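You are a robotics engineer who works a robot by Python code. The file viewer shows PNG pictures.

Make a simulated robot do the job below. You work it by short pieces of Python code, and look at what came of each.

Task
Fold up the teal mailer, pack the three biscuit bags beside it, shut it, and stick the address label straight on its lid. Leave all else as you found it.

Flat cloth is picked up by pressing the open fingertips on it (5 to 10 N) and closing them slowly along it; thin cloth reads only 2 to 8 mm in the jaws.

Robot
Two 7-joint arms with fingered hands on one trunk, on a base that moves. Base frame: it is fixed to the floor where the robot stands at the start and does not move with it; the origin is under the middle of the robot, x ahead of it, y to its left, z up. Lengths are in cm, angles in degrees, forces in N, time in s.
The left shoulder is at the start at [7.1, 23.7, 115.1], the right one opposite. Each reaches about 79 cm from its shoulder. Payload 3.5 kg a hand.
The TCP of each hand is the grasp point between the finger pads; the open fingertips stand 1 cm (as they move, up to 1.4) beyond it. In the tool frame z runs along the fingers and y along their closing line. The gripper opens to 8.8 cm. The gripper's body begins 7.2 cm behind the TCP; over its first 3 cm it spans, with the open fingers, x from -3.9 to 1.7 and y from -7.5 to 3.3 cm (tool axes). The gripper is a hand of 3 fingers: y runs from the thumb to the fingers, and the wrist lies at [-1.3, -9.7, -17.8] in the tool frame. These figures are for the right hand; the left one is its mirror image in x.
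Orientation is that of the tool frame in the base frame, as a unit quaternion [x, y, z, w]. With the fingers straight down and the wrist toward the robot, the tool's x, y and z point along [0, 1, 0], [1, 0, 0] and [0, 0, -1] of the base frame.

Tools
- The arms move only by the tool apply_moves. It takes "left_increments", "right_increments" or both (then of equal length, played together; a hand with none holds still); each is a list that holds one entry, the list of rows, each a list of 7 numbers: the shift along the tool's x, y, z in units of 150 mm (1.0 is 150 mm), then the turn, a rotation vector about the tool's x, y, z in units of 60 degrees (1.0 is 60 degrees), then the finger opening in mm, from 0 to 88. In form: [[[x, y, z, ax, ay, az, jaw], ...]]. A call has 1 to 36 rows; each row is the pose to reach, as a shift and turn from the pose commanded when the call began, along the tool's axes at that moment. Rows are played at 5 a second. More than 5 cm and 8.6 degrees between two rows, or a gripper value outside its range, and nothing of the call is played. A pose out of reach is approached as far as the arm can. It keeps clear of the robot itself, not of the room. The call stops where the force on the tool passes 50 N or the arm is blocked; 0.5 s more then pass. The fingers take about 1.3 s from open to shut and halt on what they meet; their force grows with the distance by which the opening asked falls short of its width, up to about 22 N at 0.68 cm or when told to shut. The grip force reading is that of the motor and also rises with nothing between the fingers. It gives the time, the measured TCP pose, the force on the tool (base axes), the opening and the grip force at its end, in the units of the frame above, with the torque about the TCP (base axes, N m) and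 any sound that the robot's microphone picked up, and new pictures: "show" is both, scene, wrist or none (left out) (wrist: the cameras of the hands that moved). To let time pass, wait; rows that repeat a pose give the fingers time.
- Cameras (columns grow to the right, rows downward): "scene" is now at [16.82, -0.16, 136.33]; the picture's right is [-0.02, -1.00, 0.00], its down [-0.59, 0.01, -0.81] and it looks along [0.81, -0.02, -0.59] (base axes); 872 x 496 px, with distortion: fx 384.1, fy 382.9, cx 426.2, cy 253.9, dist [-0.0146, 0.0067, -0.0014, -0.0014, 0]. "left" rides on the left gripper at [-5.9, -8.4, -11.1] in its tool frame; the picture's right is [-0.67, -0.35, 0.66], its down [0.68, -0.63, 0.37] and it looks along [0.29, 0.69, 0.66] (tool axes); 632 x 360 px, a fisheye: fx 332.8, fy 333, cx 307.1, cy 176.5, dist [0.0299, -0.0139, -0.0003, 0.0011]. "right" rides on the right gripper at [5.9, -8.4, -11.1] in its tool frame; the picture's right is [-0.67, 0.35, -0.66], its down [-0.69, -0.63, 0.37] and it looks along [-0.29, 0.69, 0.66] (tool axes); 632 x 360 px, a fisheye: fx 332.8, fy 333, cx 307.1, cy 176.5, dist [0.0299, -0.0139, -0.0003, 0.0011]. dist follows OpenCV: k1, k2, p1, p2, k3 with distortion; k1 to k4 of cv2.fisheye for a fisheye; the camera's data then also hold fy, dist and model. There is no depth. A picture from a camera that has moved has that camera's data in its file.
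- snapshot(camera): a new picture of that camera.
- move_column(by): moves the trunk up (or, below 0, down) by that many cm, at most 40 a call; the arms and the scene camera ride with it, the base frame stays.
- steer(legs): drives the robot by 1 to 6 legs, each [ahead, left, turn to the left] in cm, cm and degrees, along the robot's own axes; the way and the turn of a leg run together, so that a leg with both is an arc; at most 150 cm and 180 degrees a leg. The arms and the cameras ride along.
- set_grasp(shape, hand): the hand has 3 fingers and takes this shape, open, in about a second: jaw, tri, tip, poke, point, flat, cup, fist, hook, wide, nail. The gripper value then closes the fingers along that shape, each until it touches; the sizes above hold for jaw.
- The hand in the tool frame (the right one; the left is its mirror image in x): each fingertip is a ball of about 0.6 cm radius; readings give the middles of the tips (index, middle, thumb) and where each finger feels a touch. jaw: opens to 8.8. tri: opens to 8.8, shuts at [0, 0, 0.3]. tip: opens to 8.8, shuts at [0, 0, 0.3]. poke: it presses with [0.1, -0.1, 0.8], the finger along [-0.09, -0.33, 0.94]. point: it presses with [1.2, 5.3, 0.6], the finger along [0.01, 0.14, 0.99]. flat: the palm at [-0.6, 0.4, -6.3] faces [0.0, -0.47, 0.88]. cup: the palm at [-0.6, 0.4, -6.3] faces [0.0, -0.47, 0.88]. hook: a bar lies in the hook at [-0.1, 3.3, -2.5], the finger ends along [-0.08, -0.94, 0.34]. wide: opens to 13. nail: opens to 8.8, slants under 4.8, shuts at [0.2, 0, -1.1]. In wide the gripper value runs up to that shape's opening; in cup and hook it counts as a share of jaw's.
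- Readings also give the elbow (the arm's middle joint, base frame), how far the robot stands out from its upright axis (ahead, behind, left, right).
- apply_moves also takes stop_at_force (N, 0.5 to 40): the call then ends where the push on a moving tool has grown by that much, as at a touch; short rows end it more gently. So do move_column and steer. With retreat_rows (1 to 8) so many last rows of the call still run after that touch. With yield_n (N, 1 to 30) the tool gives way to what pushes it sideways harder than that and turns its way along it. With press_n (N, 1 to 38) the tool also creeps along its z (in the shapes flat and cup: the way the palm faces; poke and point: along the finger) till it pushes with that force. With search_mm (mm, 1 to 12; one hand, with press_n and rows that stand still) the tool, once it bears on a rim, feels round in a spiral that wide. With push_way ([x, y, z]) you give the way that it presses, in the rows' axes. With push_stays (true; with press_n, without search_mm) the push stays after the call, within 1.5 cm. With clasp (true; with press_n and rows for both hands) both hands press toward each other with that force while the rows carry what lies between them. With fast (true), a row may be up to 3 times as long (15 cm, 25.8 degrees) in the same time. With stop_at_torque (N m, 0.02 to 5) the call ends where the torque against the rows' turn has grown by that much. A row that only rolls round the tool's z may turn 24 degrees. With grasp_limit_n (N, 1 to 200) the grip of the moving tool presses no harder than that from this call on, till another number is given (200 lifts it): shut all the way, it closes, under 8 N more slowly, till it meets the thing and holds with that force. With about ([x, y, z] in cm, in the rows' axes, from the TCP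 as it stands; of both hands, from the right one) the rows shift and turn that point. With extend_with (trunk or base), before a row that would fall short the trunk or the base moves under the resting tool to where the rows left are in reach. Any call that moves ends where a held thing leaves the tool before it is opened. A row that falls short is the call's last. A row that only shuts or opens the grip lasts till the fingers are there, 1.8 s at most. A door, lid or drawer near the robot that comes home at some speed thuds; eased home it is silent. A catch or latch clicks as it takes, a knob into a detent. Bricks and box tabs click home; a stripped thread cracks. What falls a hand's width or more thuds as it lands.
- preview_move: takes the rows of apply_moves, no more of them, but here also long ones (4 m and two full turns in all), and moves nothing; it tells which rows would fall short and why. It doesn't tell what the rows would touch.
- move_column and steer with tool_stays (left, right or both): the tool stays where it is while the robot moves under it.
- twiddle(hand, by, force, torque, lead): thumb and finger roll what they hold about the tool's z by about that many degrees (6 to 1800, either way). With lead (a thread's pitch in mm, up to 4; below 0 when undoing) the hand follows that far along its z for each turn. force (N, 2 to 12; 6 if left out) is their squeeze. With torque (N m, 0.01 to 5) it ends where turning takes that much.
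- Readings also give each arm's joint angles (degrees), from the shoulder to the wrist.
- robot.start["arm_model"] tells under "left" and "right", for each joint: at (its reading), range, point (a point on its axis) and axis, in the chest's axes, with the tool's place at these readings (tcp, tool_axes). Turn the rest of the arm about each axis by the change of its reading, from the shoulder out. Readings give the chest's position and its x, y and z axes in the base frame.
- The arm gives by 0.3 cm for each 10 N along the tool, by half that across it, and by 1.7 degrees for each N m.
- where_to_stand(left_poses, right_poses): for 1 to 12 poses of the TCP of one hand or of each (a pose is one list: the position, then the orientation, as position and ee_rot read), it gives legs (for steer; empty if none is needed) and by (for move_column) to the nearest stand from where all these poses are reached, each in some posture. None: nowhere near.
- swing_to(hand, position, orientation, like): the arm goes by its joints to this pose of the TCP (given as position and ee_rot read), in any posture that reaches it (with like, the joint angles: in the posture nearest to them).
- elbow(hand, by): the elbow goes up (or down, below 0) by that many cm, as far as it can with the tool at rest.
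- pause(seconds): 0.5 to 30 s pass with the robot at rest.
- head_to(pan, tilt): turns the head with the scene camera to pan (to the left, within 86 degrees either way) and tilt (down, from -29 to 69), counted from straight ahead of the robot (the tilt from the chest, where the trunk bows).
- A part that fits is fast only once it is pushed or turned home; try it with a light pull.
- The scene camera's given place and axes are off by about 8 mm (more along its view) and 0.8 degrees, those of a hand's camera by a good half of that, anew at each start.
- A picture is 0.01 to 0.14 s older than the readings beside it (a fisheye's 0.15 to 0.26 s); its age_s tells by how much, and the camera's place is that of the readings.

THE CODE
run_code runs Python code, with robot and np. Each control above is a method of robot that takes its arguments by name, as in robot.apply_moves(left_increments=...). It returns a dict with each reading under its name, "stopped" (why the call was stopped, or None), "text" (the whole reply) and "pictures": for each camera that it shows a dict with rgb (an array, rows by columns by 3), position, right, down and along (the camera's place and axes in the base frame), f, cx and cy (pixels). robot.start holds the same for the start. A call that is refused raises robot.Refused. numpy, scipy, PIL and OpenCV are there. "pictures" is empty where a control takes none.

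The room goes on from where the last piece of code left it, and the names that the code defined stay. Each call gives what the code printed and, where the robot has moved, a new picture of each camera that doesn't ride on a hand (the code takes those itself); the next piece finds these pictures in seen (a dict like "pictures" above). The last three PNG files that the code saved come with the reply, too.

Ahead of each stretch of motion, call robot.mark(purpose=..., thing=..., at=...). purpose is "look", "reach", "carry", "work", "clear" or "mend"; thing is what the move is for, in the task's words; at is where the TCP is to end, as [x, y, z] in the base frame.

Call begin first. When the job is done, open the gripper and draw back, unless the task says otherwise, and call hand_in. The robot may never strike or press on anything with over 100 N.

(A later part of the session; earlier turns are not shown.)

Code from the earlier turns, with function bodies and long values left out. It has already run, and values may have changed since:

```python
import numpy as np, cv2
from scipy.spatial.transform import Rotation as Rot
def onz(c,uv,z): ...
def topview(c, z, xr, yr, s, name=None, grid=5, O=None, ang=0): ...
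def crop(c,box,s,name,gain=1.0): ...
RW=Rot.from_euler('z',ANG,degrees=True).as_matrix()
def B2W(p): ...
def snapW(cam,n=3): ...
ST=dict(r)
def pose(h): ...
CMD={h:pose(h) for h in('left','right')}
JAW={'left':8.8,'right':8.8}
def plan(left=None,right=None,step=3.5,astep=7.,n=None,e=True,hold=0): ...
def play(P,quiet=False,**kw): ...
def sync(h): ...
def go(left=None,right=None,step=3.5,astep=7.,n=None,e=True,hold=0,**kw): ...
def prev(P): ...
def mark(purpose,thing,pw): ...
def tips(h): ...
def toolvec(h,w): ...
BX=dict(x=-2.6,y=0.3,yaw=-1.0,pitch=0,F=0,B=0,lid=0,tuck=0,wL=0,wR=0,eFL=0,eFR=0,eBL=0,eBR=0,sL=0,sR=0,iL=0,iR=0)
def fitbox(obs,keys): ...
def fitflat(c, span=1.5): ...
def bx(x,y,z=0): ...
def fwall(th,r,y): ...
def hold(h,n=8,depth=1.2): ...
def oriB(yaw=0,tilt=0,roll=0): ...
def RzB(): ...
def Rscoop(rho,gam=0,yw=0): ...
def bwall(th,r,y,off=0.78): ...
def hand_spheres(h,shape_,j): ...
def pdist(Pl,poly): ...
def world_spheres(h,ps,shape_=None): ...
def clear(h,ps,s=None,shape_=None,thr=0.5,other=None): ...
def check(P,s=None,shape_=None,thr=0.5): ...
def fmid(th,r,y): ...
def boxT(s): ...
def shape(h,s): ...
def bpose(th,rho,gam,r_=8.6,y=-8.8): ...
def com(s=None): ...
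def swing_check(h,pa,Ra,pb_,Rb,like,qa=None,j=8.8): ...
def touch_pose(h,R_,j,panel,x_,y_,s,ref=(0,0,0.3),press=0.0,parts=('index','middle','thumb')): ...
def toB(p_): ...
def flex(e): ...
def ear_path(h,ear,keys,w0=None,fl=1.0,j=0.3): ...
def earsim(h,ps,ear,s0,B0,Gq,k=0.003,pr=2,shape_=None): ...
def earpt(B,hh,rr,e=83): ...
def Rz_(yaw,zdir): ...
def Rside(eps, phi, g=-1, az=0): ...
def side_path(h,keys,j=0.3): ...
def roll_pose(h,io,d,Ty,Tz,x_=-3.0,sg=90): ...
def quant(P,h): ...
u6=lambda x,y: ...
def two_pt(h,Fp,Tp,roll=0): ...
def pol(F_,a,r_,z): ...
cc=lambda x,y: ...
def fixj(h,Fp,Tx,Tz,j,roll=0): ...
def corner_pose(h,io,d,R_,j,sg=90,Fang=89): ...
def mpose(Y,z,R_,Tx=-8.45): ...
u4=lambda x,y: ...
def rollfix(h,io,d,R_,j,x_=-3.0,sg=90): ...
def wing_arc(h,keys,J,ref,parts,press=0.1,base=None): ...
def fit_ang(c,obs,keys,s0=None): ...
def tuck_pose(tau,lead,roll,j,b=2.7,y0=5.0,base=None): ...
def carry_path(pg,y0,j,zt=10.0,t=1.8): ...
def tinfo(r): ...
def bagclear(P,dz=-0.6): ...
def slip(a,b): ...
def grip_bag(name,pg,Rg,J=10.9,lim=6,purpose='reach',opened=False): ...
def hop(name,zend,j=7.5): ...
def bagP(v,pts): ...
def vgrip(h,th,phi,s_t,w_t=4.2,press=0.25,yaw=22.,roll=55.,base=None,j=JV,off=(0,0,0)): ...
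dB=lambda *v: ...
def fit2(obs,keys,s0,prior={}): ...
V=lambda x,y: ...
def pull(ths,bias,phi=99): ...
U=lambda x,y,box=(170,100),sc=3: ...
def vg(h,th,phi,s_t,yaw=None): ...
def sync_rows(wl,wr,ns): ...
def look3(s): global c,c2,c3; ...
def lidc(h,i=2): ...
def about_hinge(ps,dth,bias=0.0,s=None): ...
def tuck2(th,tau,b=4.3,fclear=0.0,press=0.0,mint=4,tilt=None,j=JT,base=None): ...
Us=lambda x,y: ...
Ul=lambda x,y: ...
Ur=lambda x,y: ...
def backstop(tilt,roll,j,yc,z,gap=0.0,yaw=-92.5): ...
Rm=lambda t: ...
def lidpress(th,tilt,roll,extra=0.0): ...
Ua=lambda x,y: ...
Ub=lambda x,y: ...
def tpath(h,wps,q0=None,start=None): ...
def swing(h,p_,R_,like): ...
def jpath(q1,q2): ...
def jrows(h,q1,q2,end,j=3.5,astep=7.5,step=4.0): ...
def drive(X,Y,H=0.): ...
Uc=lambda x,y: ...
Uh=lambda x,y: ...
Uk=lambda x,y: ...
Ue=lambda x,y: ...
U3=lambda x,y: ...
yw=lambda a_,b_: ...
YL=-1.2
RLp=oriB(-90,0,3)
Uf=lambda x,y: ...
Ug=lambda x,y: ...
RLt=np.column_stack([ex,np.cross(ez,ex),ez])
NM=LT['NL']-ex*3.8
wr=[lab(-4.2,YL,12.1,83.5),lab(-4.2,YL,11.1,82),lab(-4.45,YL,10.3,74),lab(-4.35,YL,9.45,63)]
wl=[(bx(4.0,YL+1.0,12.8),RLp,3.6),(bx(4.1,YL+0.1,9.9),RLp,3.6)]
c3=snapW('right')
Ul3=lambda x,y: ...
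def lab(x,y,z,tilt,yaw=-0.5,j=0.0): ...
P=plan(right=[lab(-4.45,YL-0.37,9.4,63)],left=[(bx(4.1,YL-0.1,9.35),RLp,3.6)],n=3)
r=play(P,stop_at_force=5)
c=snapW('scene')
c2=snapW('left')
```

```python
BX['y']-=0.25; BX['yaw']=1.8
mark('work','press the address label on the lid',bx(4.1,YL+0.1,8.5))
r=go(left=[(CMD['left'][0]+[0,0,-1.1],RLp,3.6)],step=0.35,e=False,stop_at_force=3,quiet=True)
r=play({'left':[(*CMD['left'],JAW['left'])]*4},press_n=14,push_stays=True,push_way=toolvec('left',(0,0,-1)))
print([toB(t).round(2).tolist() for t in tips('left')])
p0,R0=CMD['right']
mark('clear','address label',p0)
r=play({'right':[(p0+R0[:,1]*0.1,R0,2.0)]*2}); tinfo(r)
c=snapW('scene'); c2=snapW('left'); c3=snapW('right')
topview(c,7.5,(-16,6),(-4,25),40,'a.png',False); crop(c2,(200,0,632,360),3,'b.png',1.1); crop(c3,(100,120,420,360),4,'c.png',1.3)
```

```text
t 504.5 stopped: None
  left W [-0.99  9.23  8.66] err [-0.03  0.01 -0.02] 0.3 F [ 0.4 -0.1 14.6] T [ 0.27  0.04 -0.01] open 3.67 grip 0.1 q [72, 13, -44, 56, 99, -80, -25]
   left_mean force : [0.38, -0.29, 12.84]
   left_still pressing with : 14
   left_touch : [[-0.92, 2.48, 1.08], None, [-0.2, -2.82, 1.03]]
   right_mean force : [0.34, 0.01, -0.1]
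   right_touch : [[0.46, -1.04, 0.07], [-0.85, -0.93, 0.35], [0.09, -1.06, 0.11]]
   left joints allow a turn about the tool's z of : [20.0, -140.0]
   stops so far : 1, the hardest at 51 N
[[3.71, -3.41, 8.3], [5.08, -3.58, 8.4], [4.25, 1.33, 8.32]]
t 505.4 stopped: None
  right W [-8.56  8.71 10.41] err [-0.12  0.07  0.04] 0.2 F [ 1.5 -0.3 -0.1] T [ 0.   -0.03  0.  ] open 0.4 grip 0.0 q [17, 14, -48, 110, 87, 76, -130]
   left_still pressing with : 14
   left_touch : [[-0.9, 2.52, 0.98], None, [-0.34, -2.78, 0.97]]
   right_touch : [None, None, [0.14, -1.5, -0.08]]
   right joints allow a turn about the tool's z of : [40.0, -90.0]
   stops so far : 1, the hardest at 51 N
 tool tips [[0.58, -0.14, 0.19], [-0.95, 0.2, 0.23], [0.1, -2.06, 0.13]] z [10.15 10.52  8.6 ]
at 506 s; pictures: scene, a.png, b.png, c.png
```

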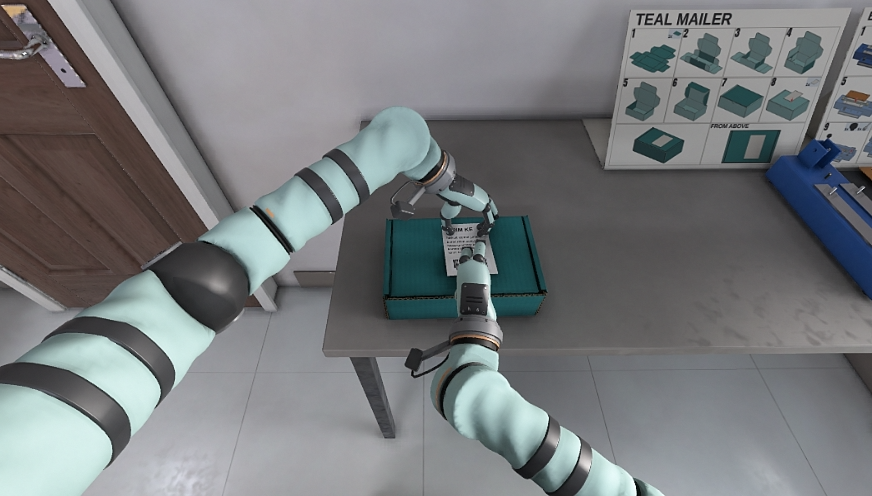

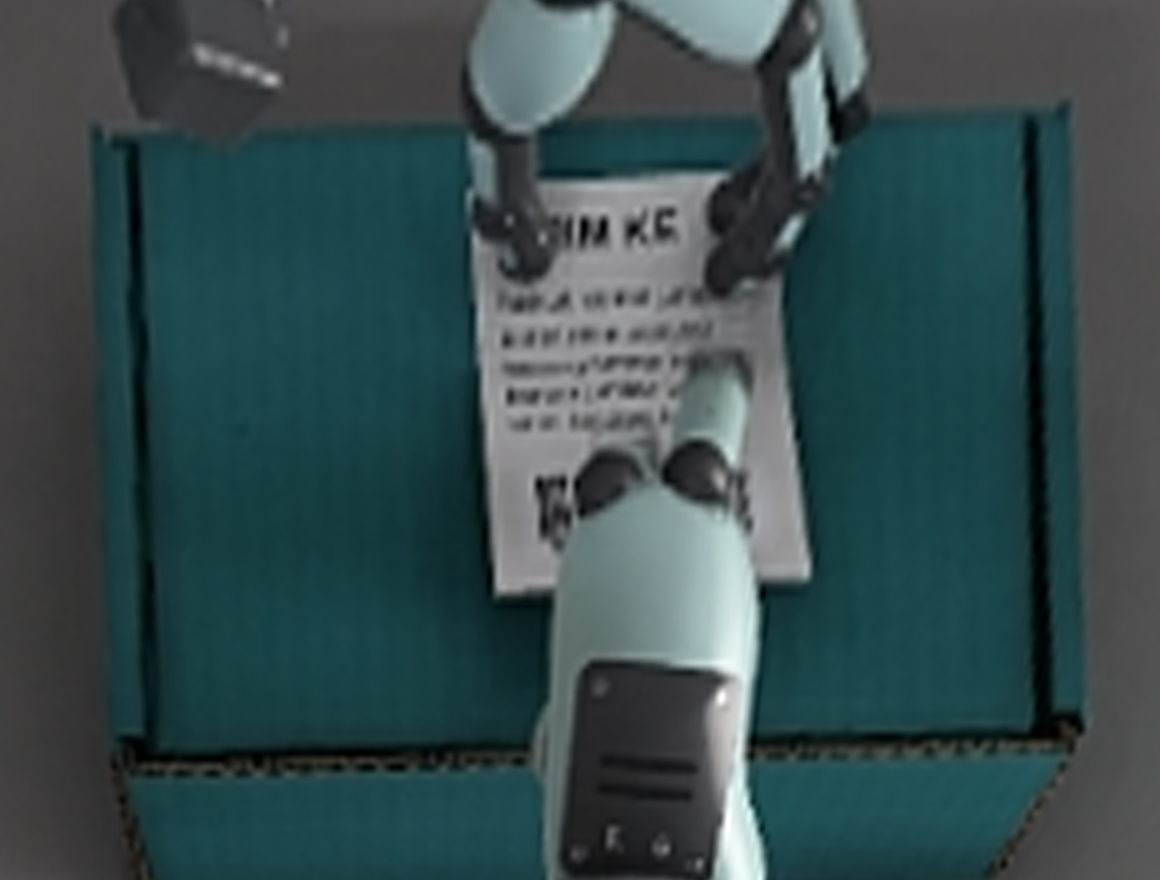

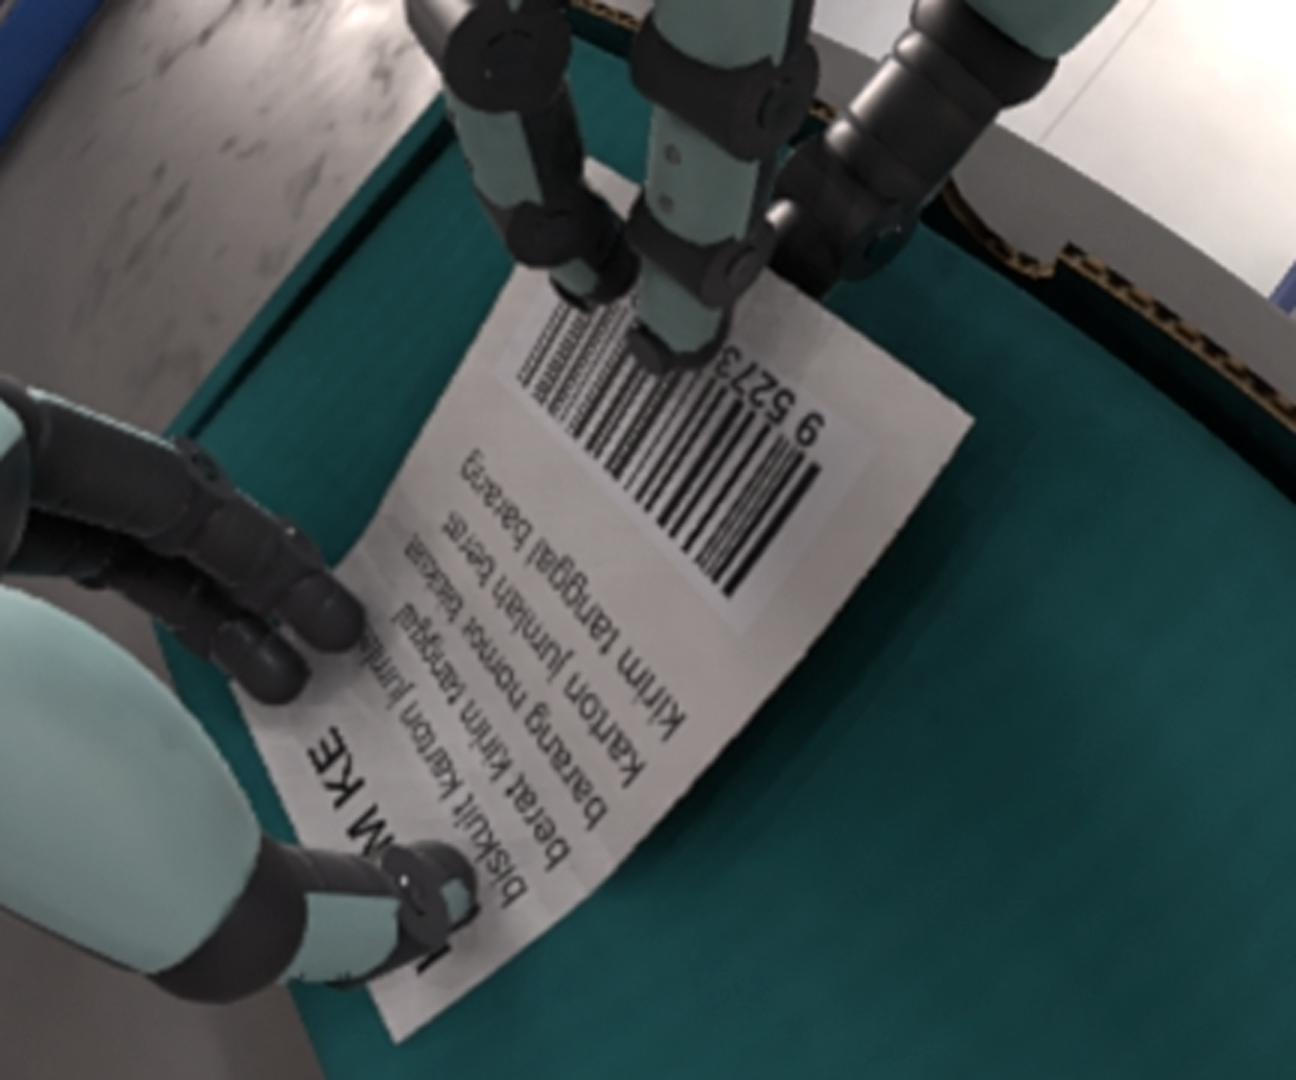

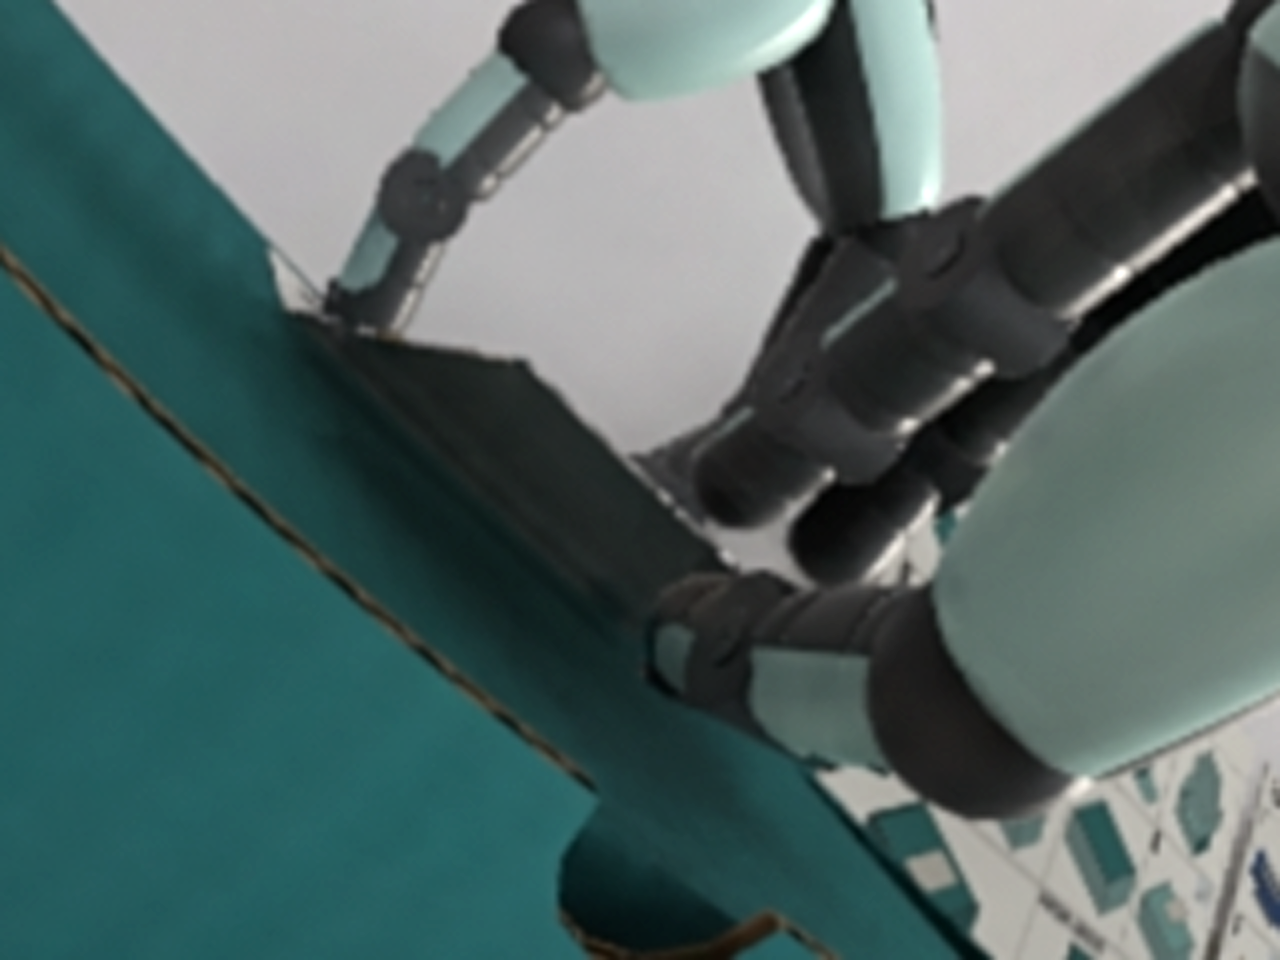

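```python
r0=robot.preview_move(right_increments=[[[0,0,0,0,0,0,20.]]]); print(r0['text'])
import re,ast
tp=np.array(ast.literal_eval(r0['text'].split('(base frame): ')[1].split('\n')[0])); tp=np.array([B2W(t) for t in tp]); pp,RR=pose('right'); print(((tp-pp)@RR).round(2),[toB(t).round(2).tolist() for t in tp])
c=snapW('scene'); c2=snapW('left'); c3=snapW('right')
crop(c2,(200,0,632,360),3,'b.png',1.1); crop(c3,(100,120,420,360),4,'c.png',1.6)
```

```text
every row is in reach
right fingertips at the last pose, as now bent (base frame): [[87.8, 55.2, 89.0], [87.4, 53.7, 89.3], [85.8, 55.5, 86.2]]
[[ 0.73  1.01  0.29]
 [-0.79  1.36  0.48]
 [ 0.25 -2.41  0.22]] [[-2.48, -0.68, 11.05], [-2.42, -2.23, 11.35], [-4.48, -0.99, 8.25]]
at 506 s; pictures: scene, b.png, c.png
```

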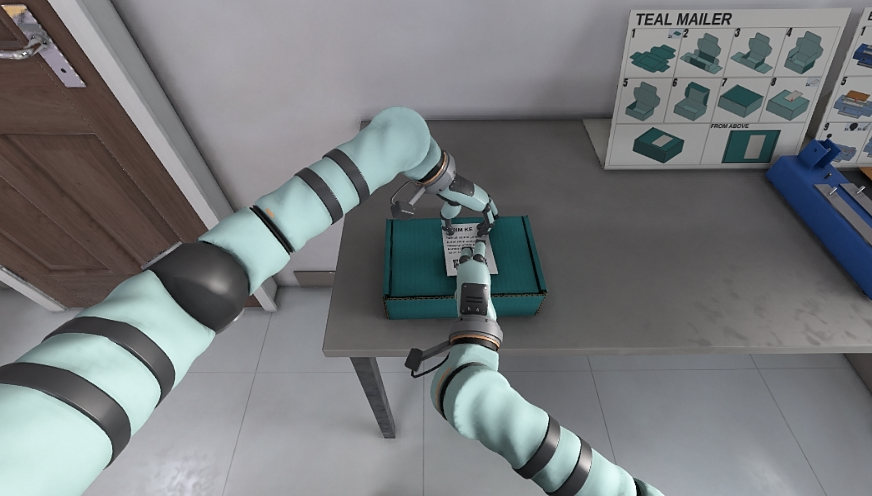

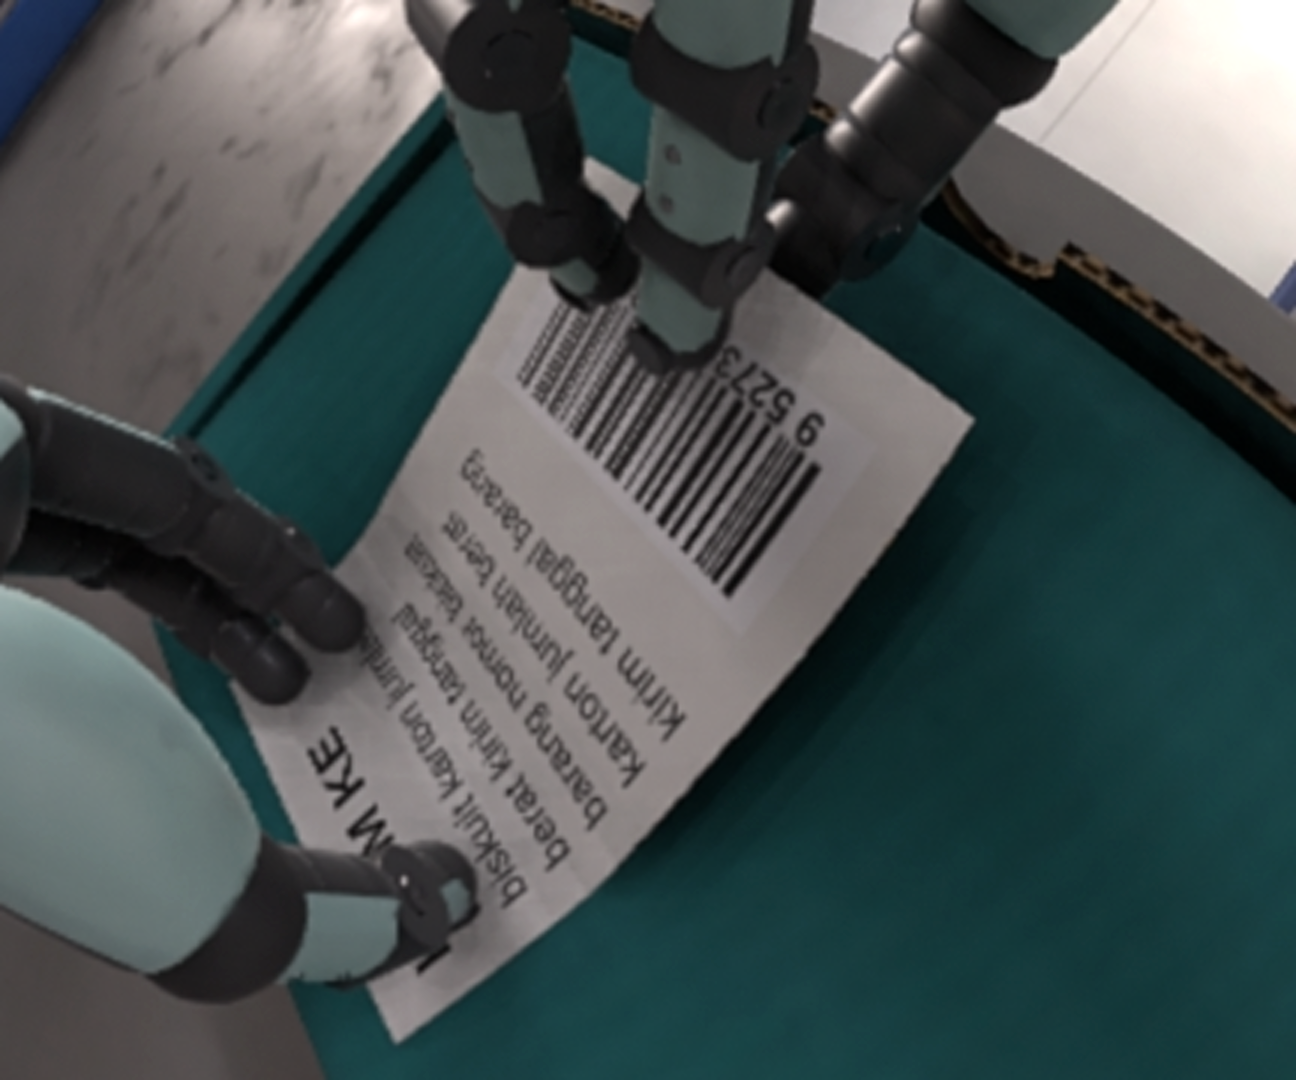

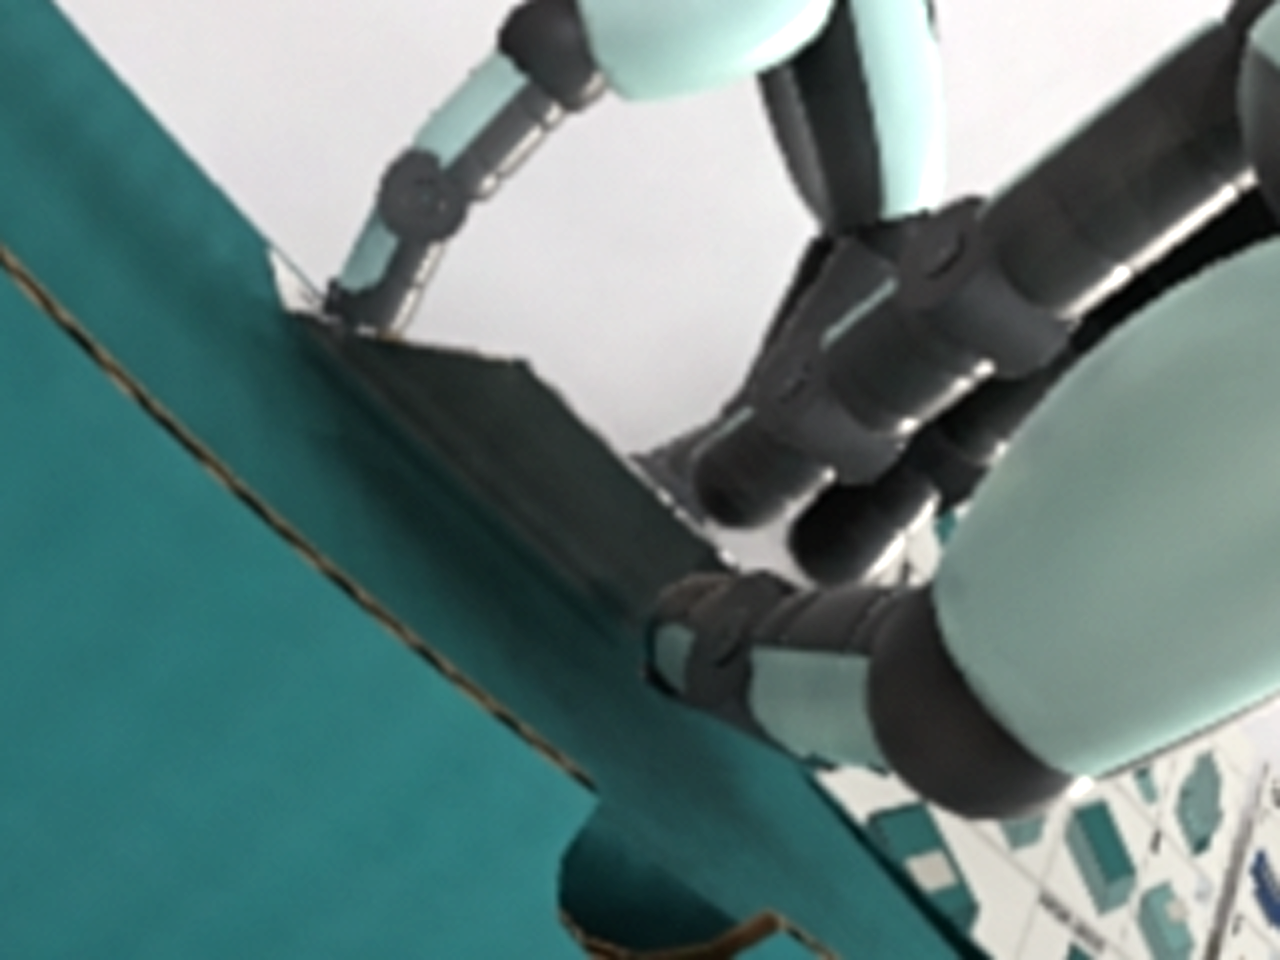

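```python
p0,R0=CMD['right']
P={'right':[(p0+dB(-a_,0,0.2*a_),R0,2.0) for a_ in(0.2,0.45,0.75,1.1,1.5,1.9)]}
r=prev(P); assert 'every row is in reach' in r['text']
mark('clear','address label',P['right'][-1][0])
r=play(P,stop_at_force=6); tinfo(r); print('left F',(np.array(ST['left_force'])@RW).round(1),[toB(t).round(2).tolist() for t in tips('right')])
c=snapW('scene'); c2=snapW('left'); c3=snapW('right')
topview(c,7.5,(-16,6),(-4,25),40,'a.png',False); crop(c2,(200,0,632,360),3,'b.png',1.1); crop(c3,(100,120,420,360),4,'c.png',1.5)
```

```text
every row is in reach
right fingertips at the last pose, as now bent (base frame): [[86.0, 55.7, 89.4], [85.5, 54.3, 89.7], [83.9, 56.0, 86.5]]
t 507.8 stopped: None
  right W [-10.36   8.7   10.85] err [-0.02  0.12  0.1 ] 0.3 F [-0.5 -0.1 -0.4] T [-0.03  0.01  0.02] open 2.09 grip 0.0 q [14, 14, -49, 113, 85, 77, -132]
   left_still pressing with : 14
   left_touch : [[-0.75, 2.44, 0.94], None, [-0.29, -2.84, 0.93]]
   right joints allow a turn about the tool's z of : [40.0, -100.0]
   stops so far : 1, the hardest at 51 N
 tool tips [[0.48, 1.54, 0.29], [-0.87, 1.61, 0.21], [0.05, -1.73, 0.18]] z [11.95 12.15  9.3 ]
left F [ 0.6 -0.3 13.1] [[-4.03, -0.9, 11.95], [-4.31, -2.22, 12.15], [-5.98, -1.16, 9.3]]
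at 508 s; pictures: scene, a.png, b.png, c.png
```

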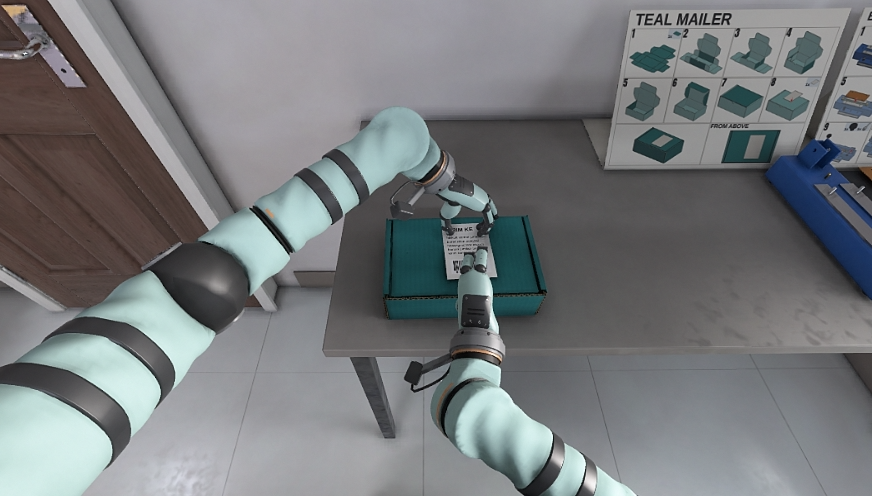

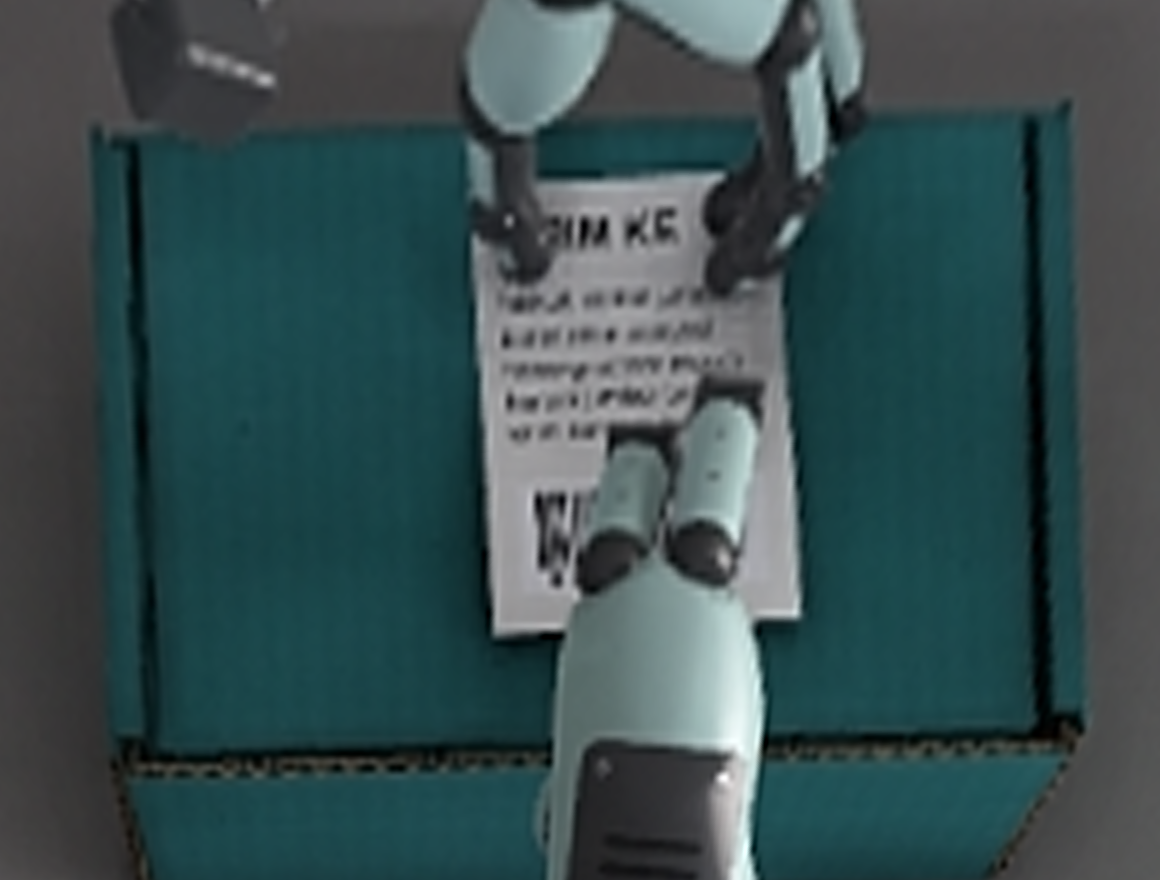

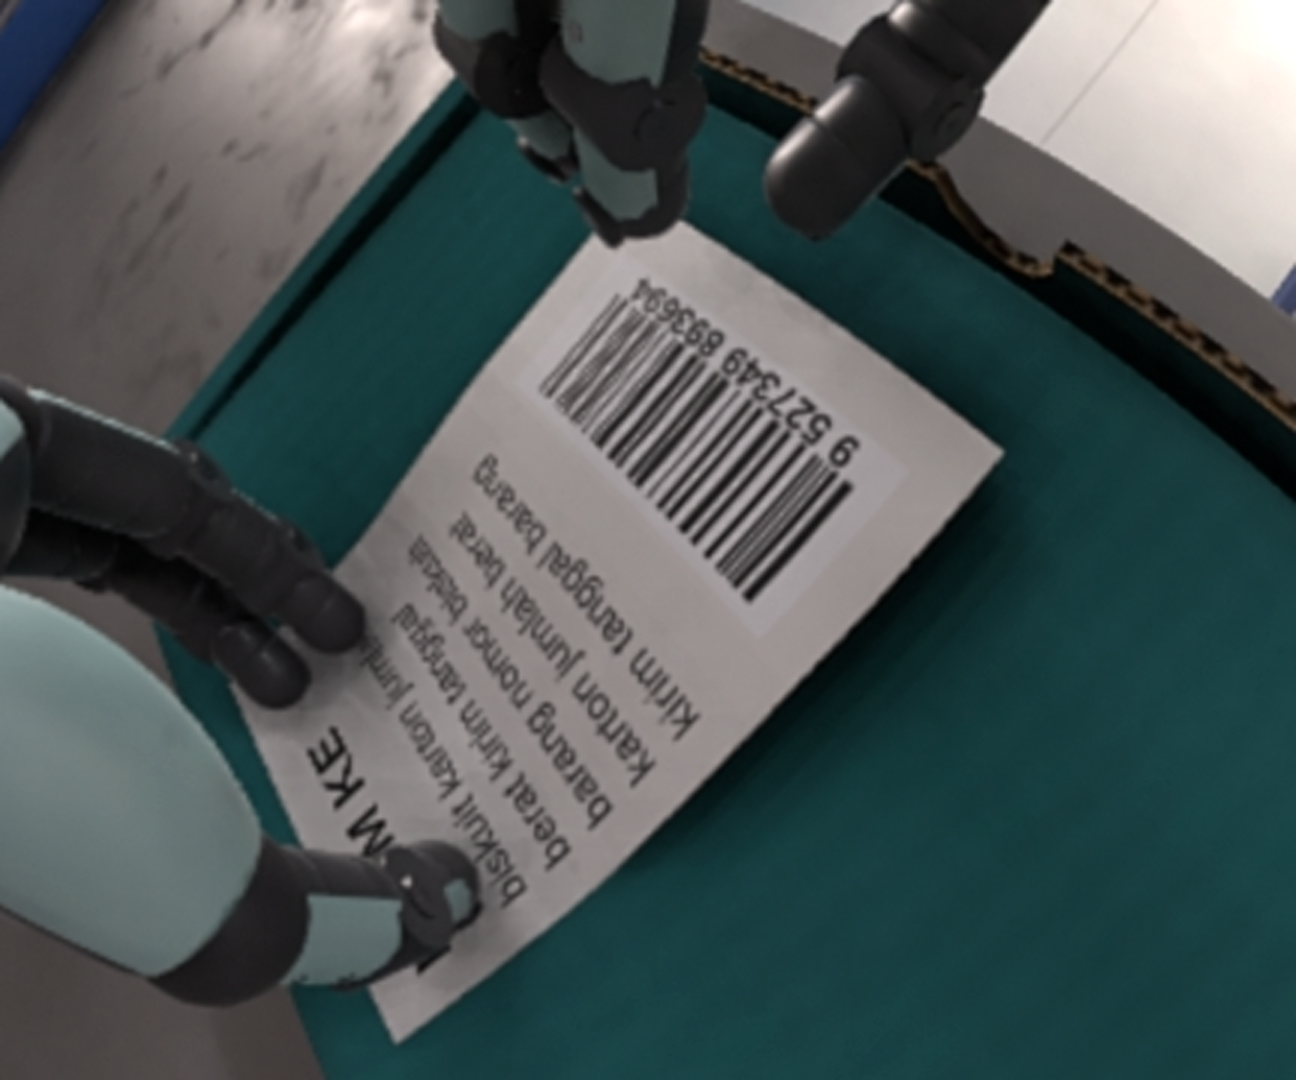

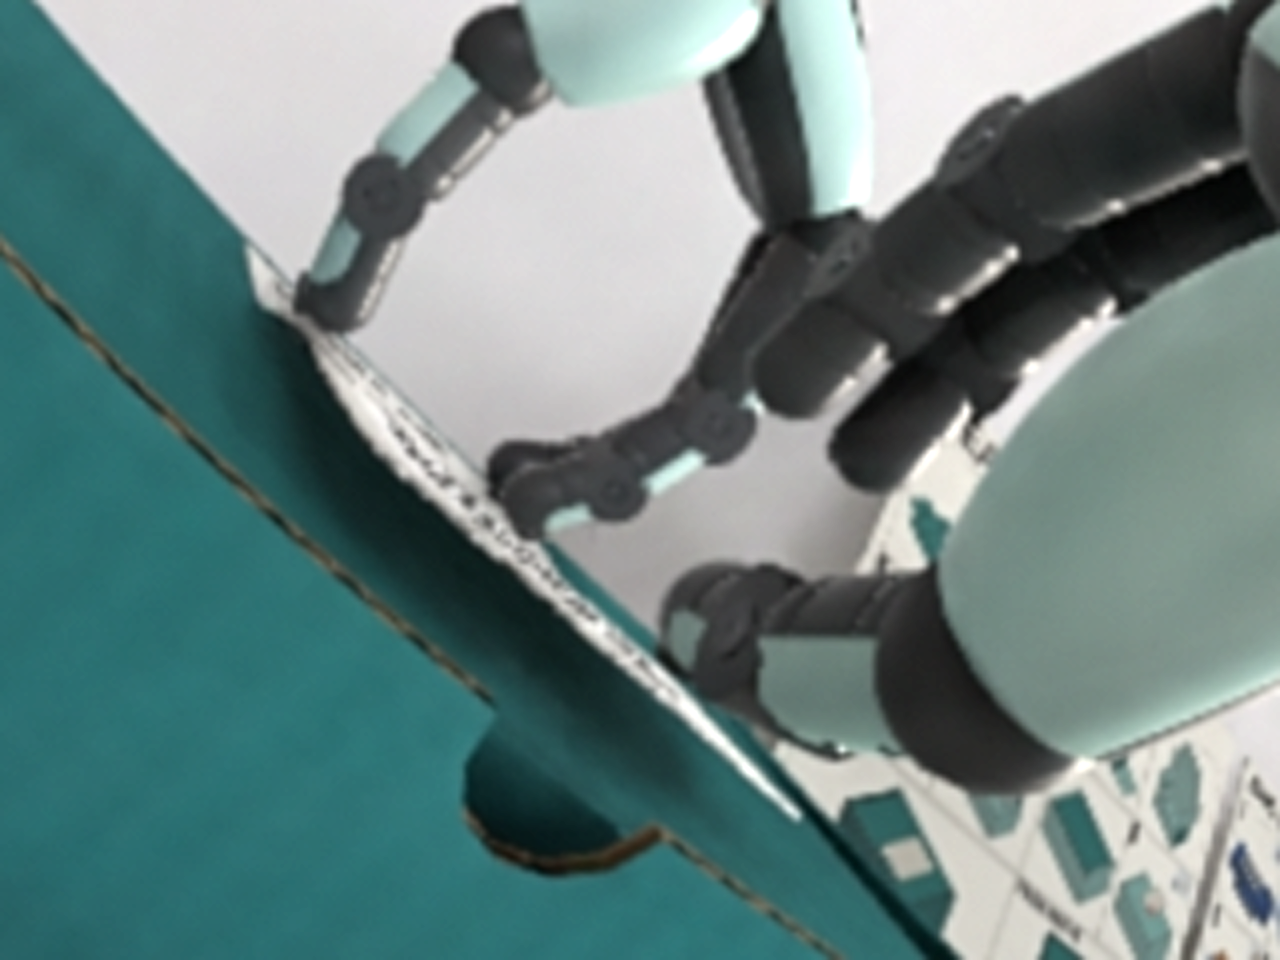

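```python
sync('left'); p0,R0=CMD['right']; pl=pose('left')[0]; YP=toB(pl)[1]; print(toB(pl))
wr=[(p0+dB(-2.0,-2.5,2.0),R0,3.0),(bx(-13,-21,17),oriB(0,75,0),7.0)]
wl=[(pl+[0,0,1.1],RLp,3.6),(bx(2.4,YP,10.3),RLp,3.6),(bx(0.8,YP-0.1,10.0),RLp,3.6),(bx(0.65,YP-0.1,9.4),RLp,3.6)]
P=plan(left=wl,right=wr,step=3.0,astep=6.)
check(P,thr=0.8); r=prev(P); assert 'every row is in reach' in r['text']
mark('work','press the address label on the lid',bx(0.65,YP,8.4))
r=play(P,grasp_limit_n=200)
def dab(n=11,depth=1.6):
    r=go(left=[(CMD['left'][0]+[0,0,-depth],RLp,3.6)],step=0.4,e=False,stop_at_force=3,quiet=True)
    r=play({'left':[(*CMD['left'],JAW['left'])]*4},press_n=n,push_way=toolvec('left',(0,0,-1)))
    print([toB(t).round(2).tolist() for t in tips('left')]); return r
r=dab()
c=snapW('scene'); c2=snapW('left')
topview(c,7.5,(-16,6),(-4,25),40,'a.png',False); crop(c2,(200,0,632,360),3,'b.png',1.1)
```

```text
[ 4.20557503 -1.02696718  8.63      ]
left 9 rows; near: {'index-lid': [0.4, 0, 0], 'middle-lid': [0.3, 0, 0], 'thumb-lid': [0.4, 0, 0]}
right 9 rows; near: {}
every row is in reach
left fingertips at the last pose, as now bent (base frame): [[89.5, 51.7, 86.8], [90.8, 51.2, 86.8], [91.4, 56.2, 86.9]]
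right fingertips at the last pose, as now bent (base frame): [[72.6, 39.3, 96.4], [72.2, 38.0, 96.5], [71.6, 39.1, 93.4]]
t 510.6 stopped: None
  left W [-4.52  9.02  9.12] err [ 0.    0.01 -0.28] 0.5 F [-0.1  0.5  0.4] T [-0.    0.01  0.  ] open 3.76 grip 0.0 q [68, 17, -46, 71, 96, -80, -14]
  right W [-17.54 -11.23  17.07] err [0.   0.05 0.07] 0.5 F [-0.3  0.6  0.2] T [0.03 0.04 0.02] open 7.05 grip 0.0 q [-6, 63, -37, 133, 70, 73, -81]
   left joints allow a turn about the tool's z of : [40.0, -130.0]
   right joints allow a turn about the tool's z of : [90.0, -110.0]
   stops so far : 1, the hardest at 51 N
t 513.1 stopped: None
  left W [-4.35  8.84  8.37] err [-0.02 -0.03  0.01] 0.2 F [ 1.8  1.7 12.8] T [0.13 0.08 0.03] open 3.56 grip 0.0 q [67, 16, -46, 70, 96, -80, -16]
   left_mean force : [0.62, 0.32, 10.73]
   left_touch : [[-0.79, 2.47, 0.95], None, [-0.3, -2.88, 0.94]]
   right_mean force : [0.07, -0.12, -0.03]
   left joints allow a turn about the tool's z of : [40.0, -130.0]
   stops so far : 1, the hardest at 51 N
[[0.4, -3.64, 7.86], [1.79, -3.78, 8.1], [0.86, 1.18, 8.07]]
at 513 s; pictures: scene, a.png, b.png
```

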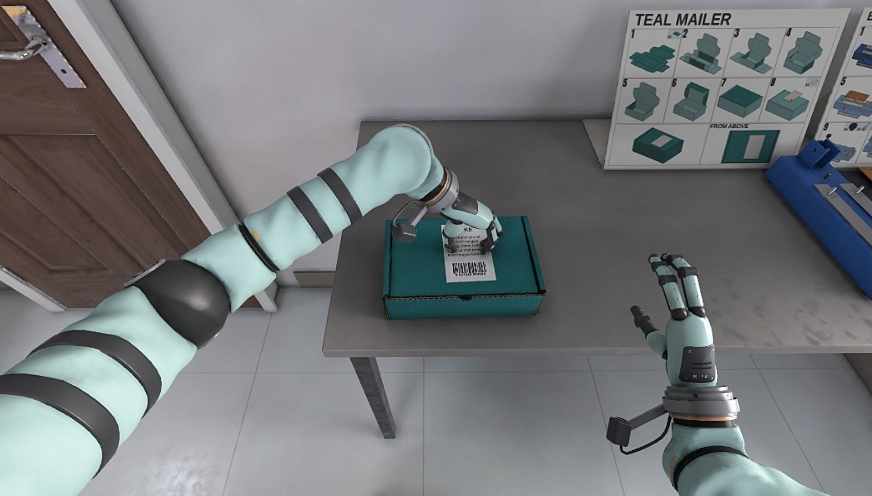

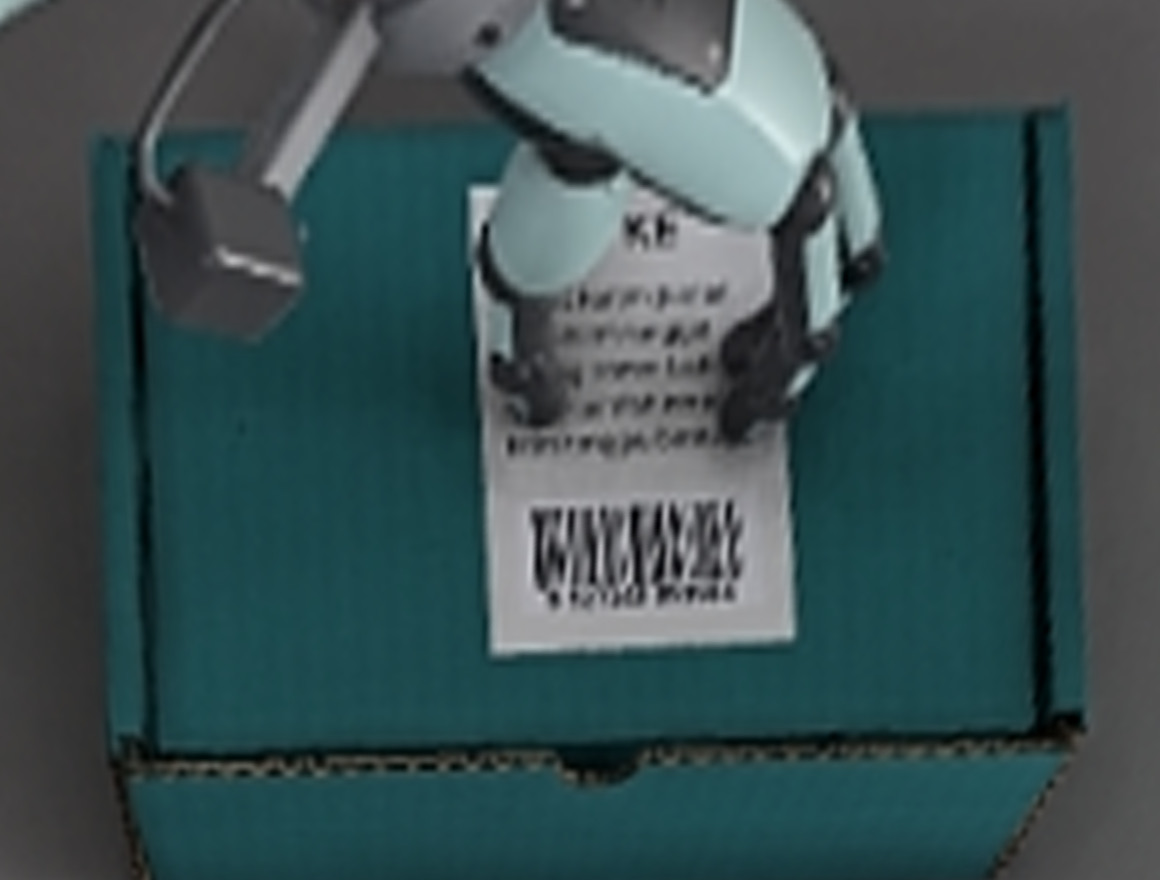

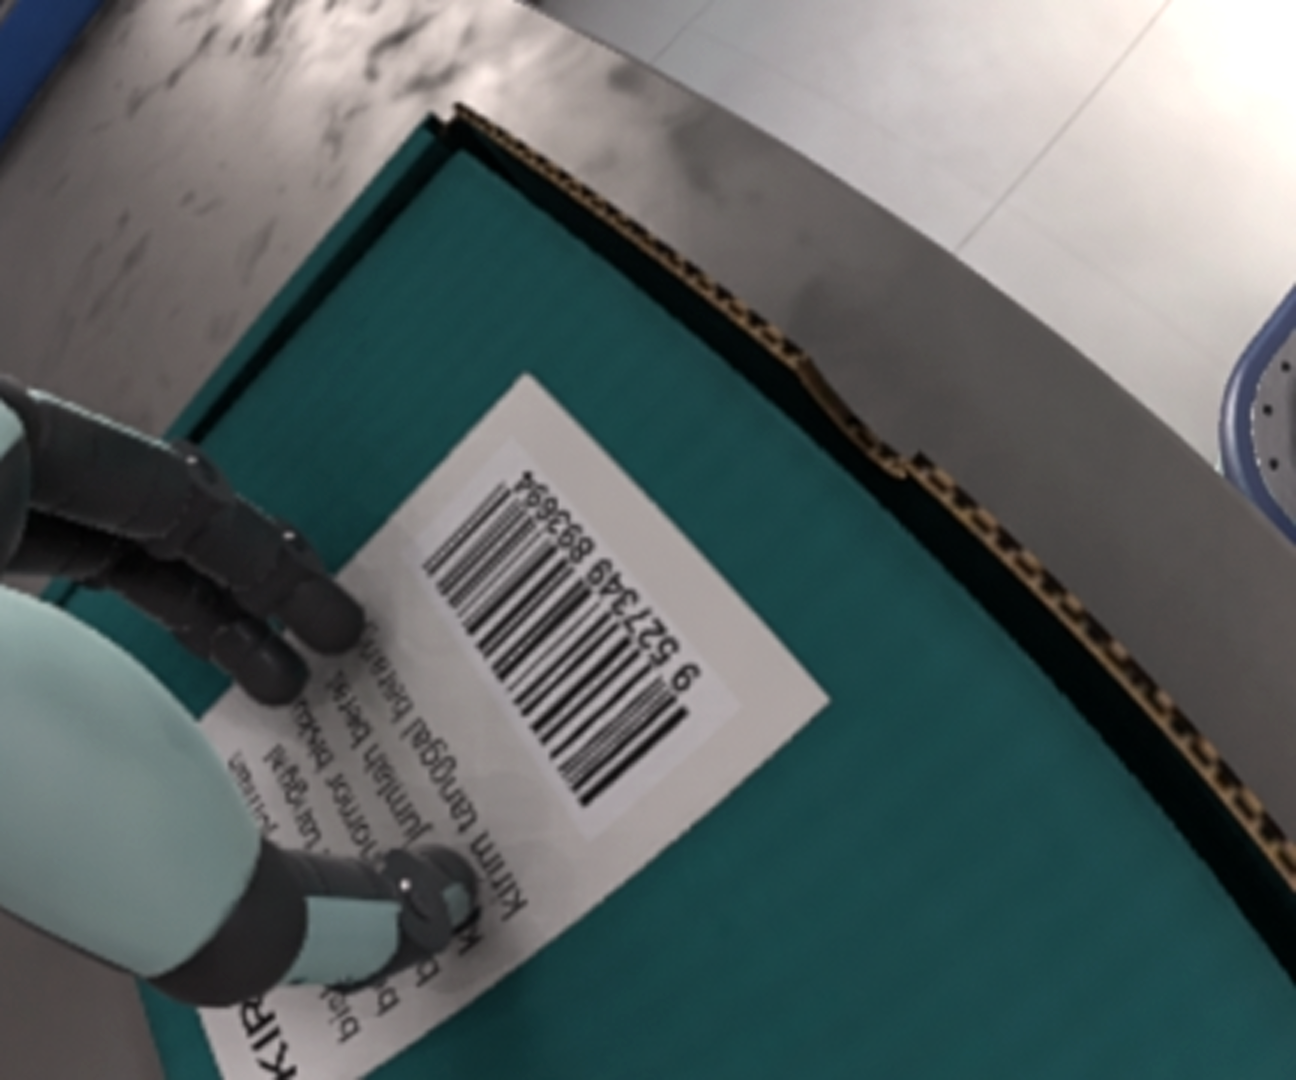

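```python
sync('left'); pl=pose('left')[0]
wl=[(pl+[0,0,0.9],RLp,3.6),(bx(-1.3,YP-0.15,9.7),RLp,3.6),(bx(-3.1,YP-0.2,9.5),RLp,3.6),(bx(-3.25,YP-0.2,9.0),RLp,3.6)]
P=plan(left=wl,step=1.2)
r=prev(P); assert 'every row is in reach' in r['text']
mark('work','press the address label on the lid',bx(-3.25,YP,8.3))
r=play(P,quiet=True)
r=dab(11,1.4)
c=snapW('scene'); c2=snapW('left')
topview(c,7.5,(-16,6),(-4,25),40,'a.png',False); crop(c2,(200,0,632,360),3,'b.png',1.1)
```

```text
every row is in reach
left fingertips at the last pose, as now bent (base frame): [[85.7, 52.9, 86.5], [86.9, 52.4, 86.7], [87.6, 57.4, 86.6]]
t 517.1 stopped: None
  left W [-8.53  8.86  8.34] err [-0.03  0.19 -0.06] 0.3 F [ 1.5 -0.6 10.5] T [-0.2   0.1  -0.02] open 3.68 grip 0.1 q [64, 20, -49, 82, 93, -80, -8]
   left_mean force : [1.12, -0.46, 9.01]
   left_touch : [[-0.71, 2.5, 0.95], None, [-0.29, -2.77, 0.99]]
   right_mean force : [0.14, 0.01, -0.32]
   left joints allow a turn about the tool's z of : [70.0, -120.0]
   stops so far : 1, the hardest at 51 N
[[-3.87, -3.49, 8.1], [-2.43, -3.64, 8.07], [-3.27, 1.35, 8.16]]
at 517 s; pictures: scene, a.png, b.png
```

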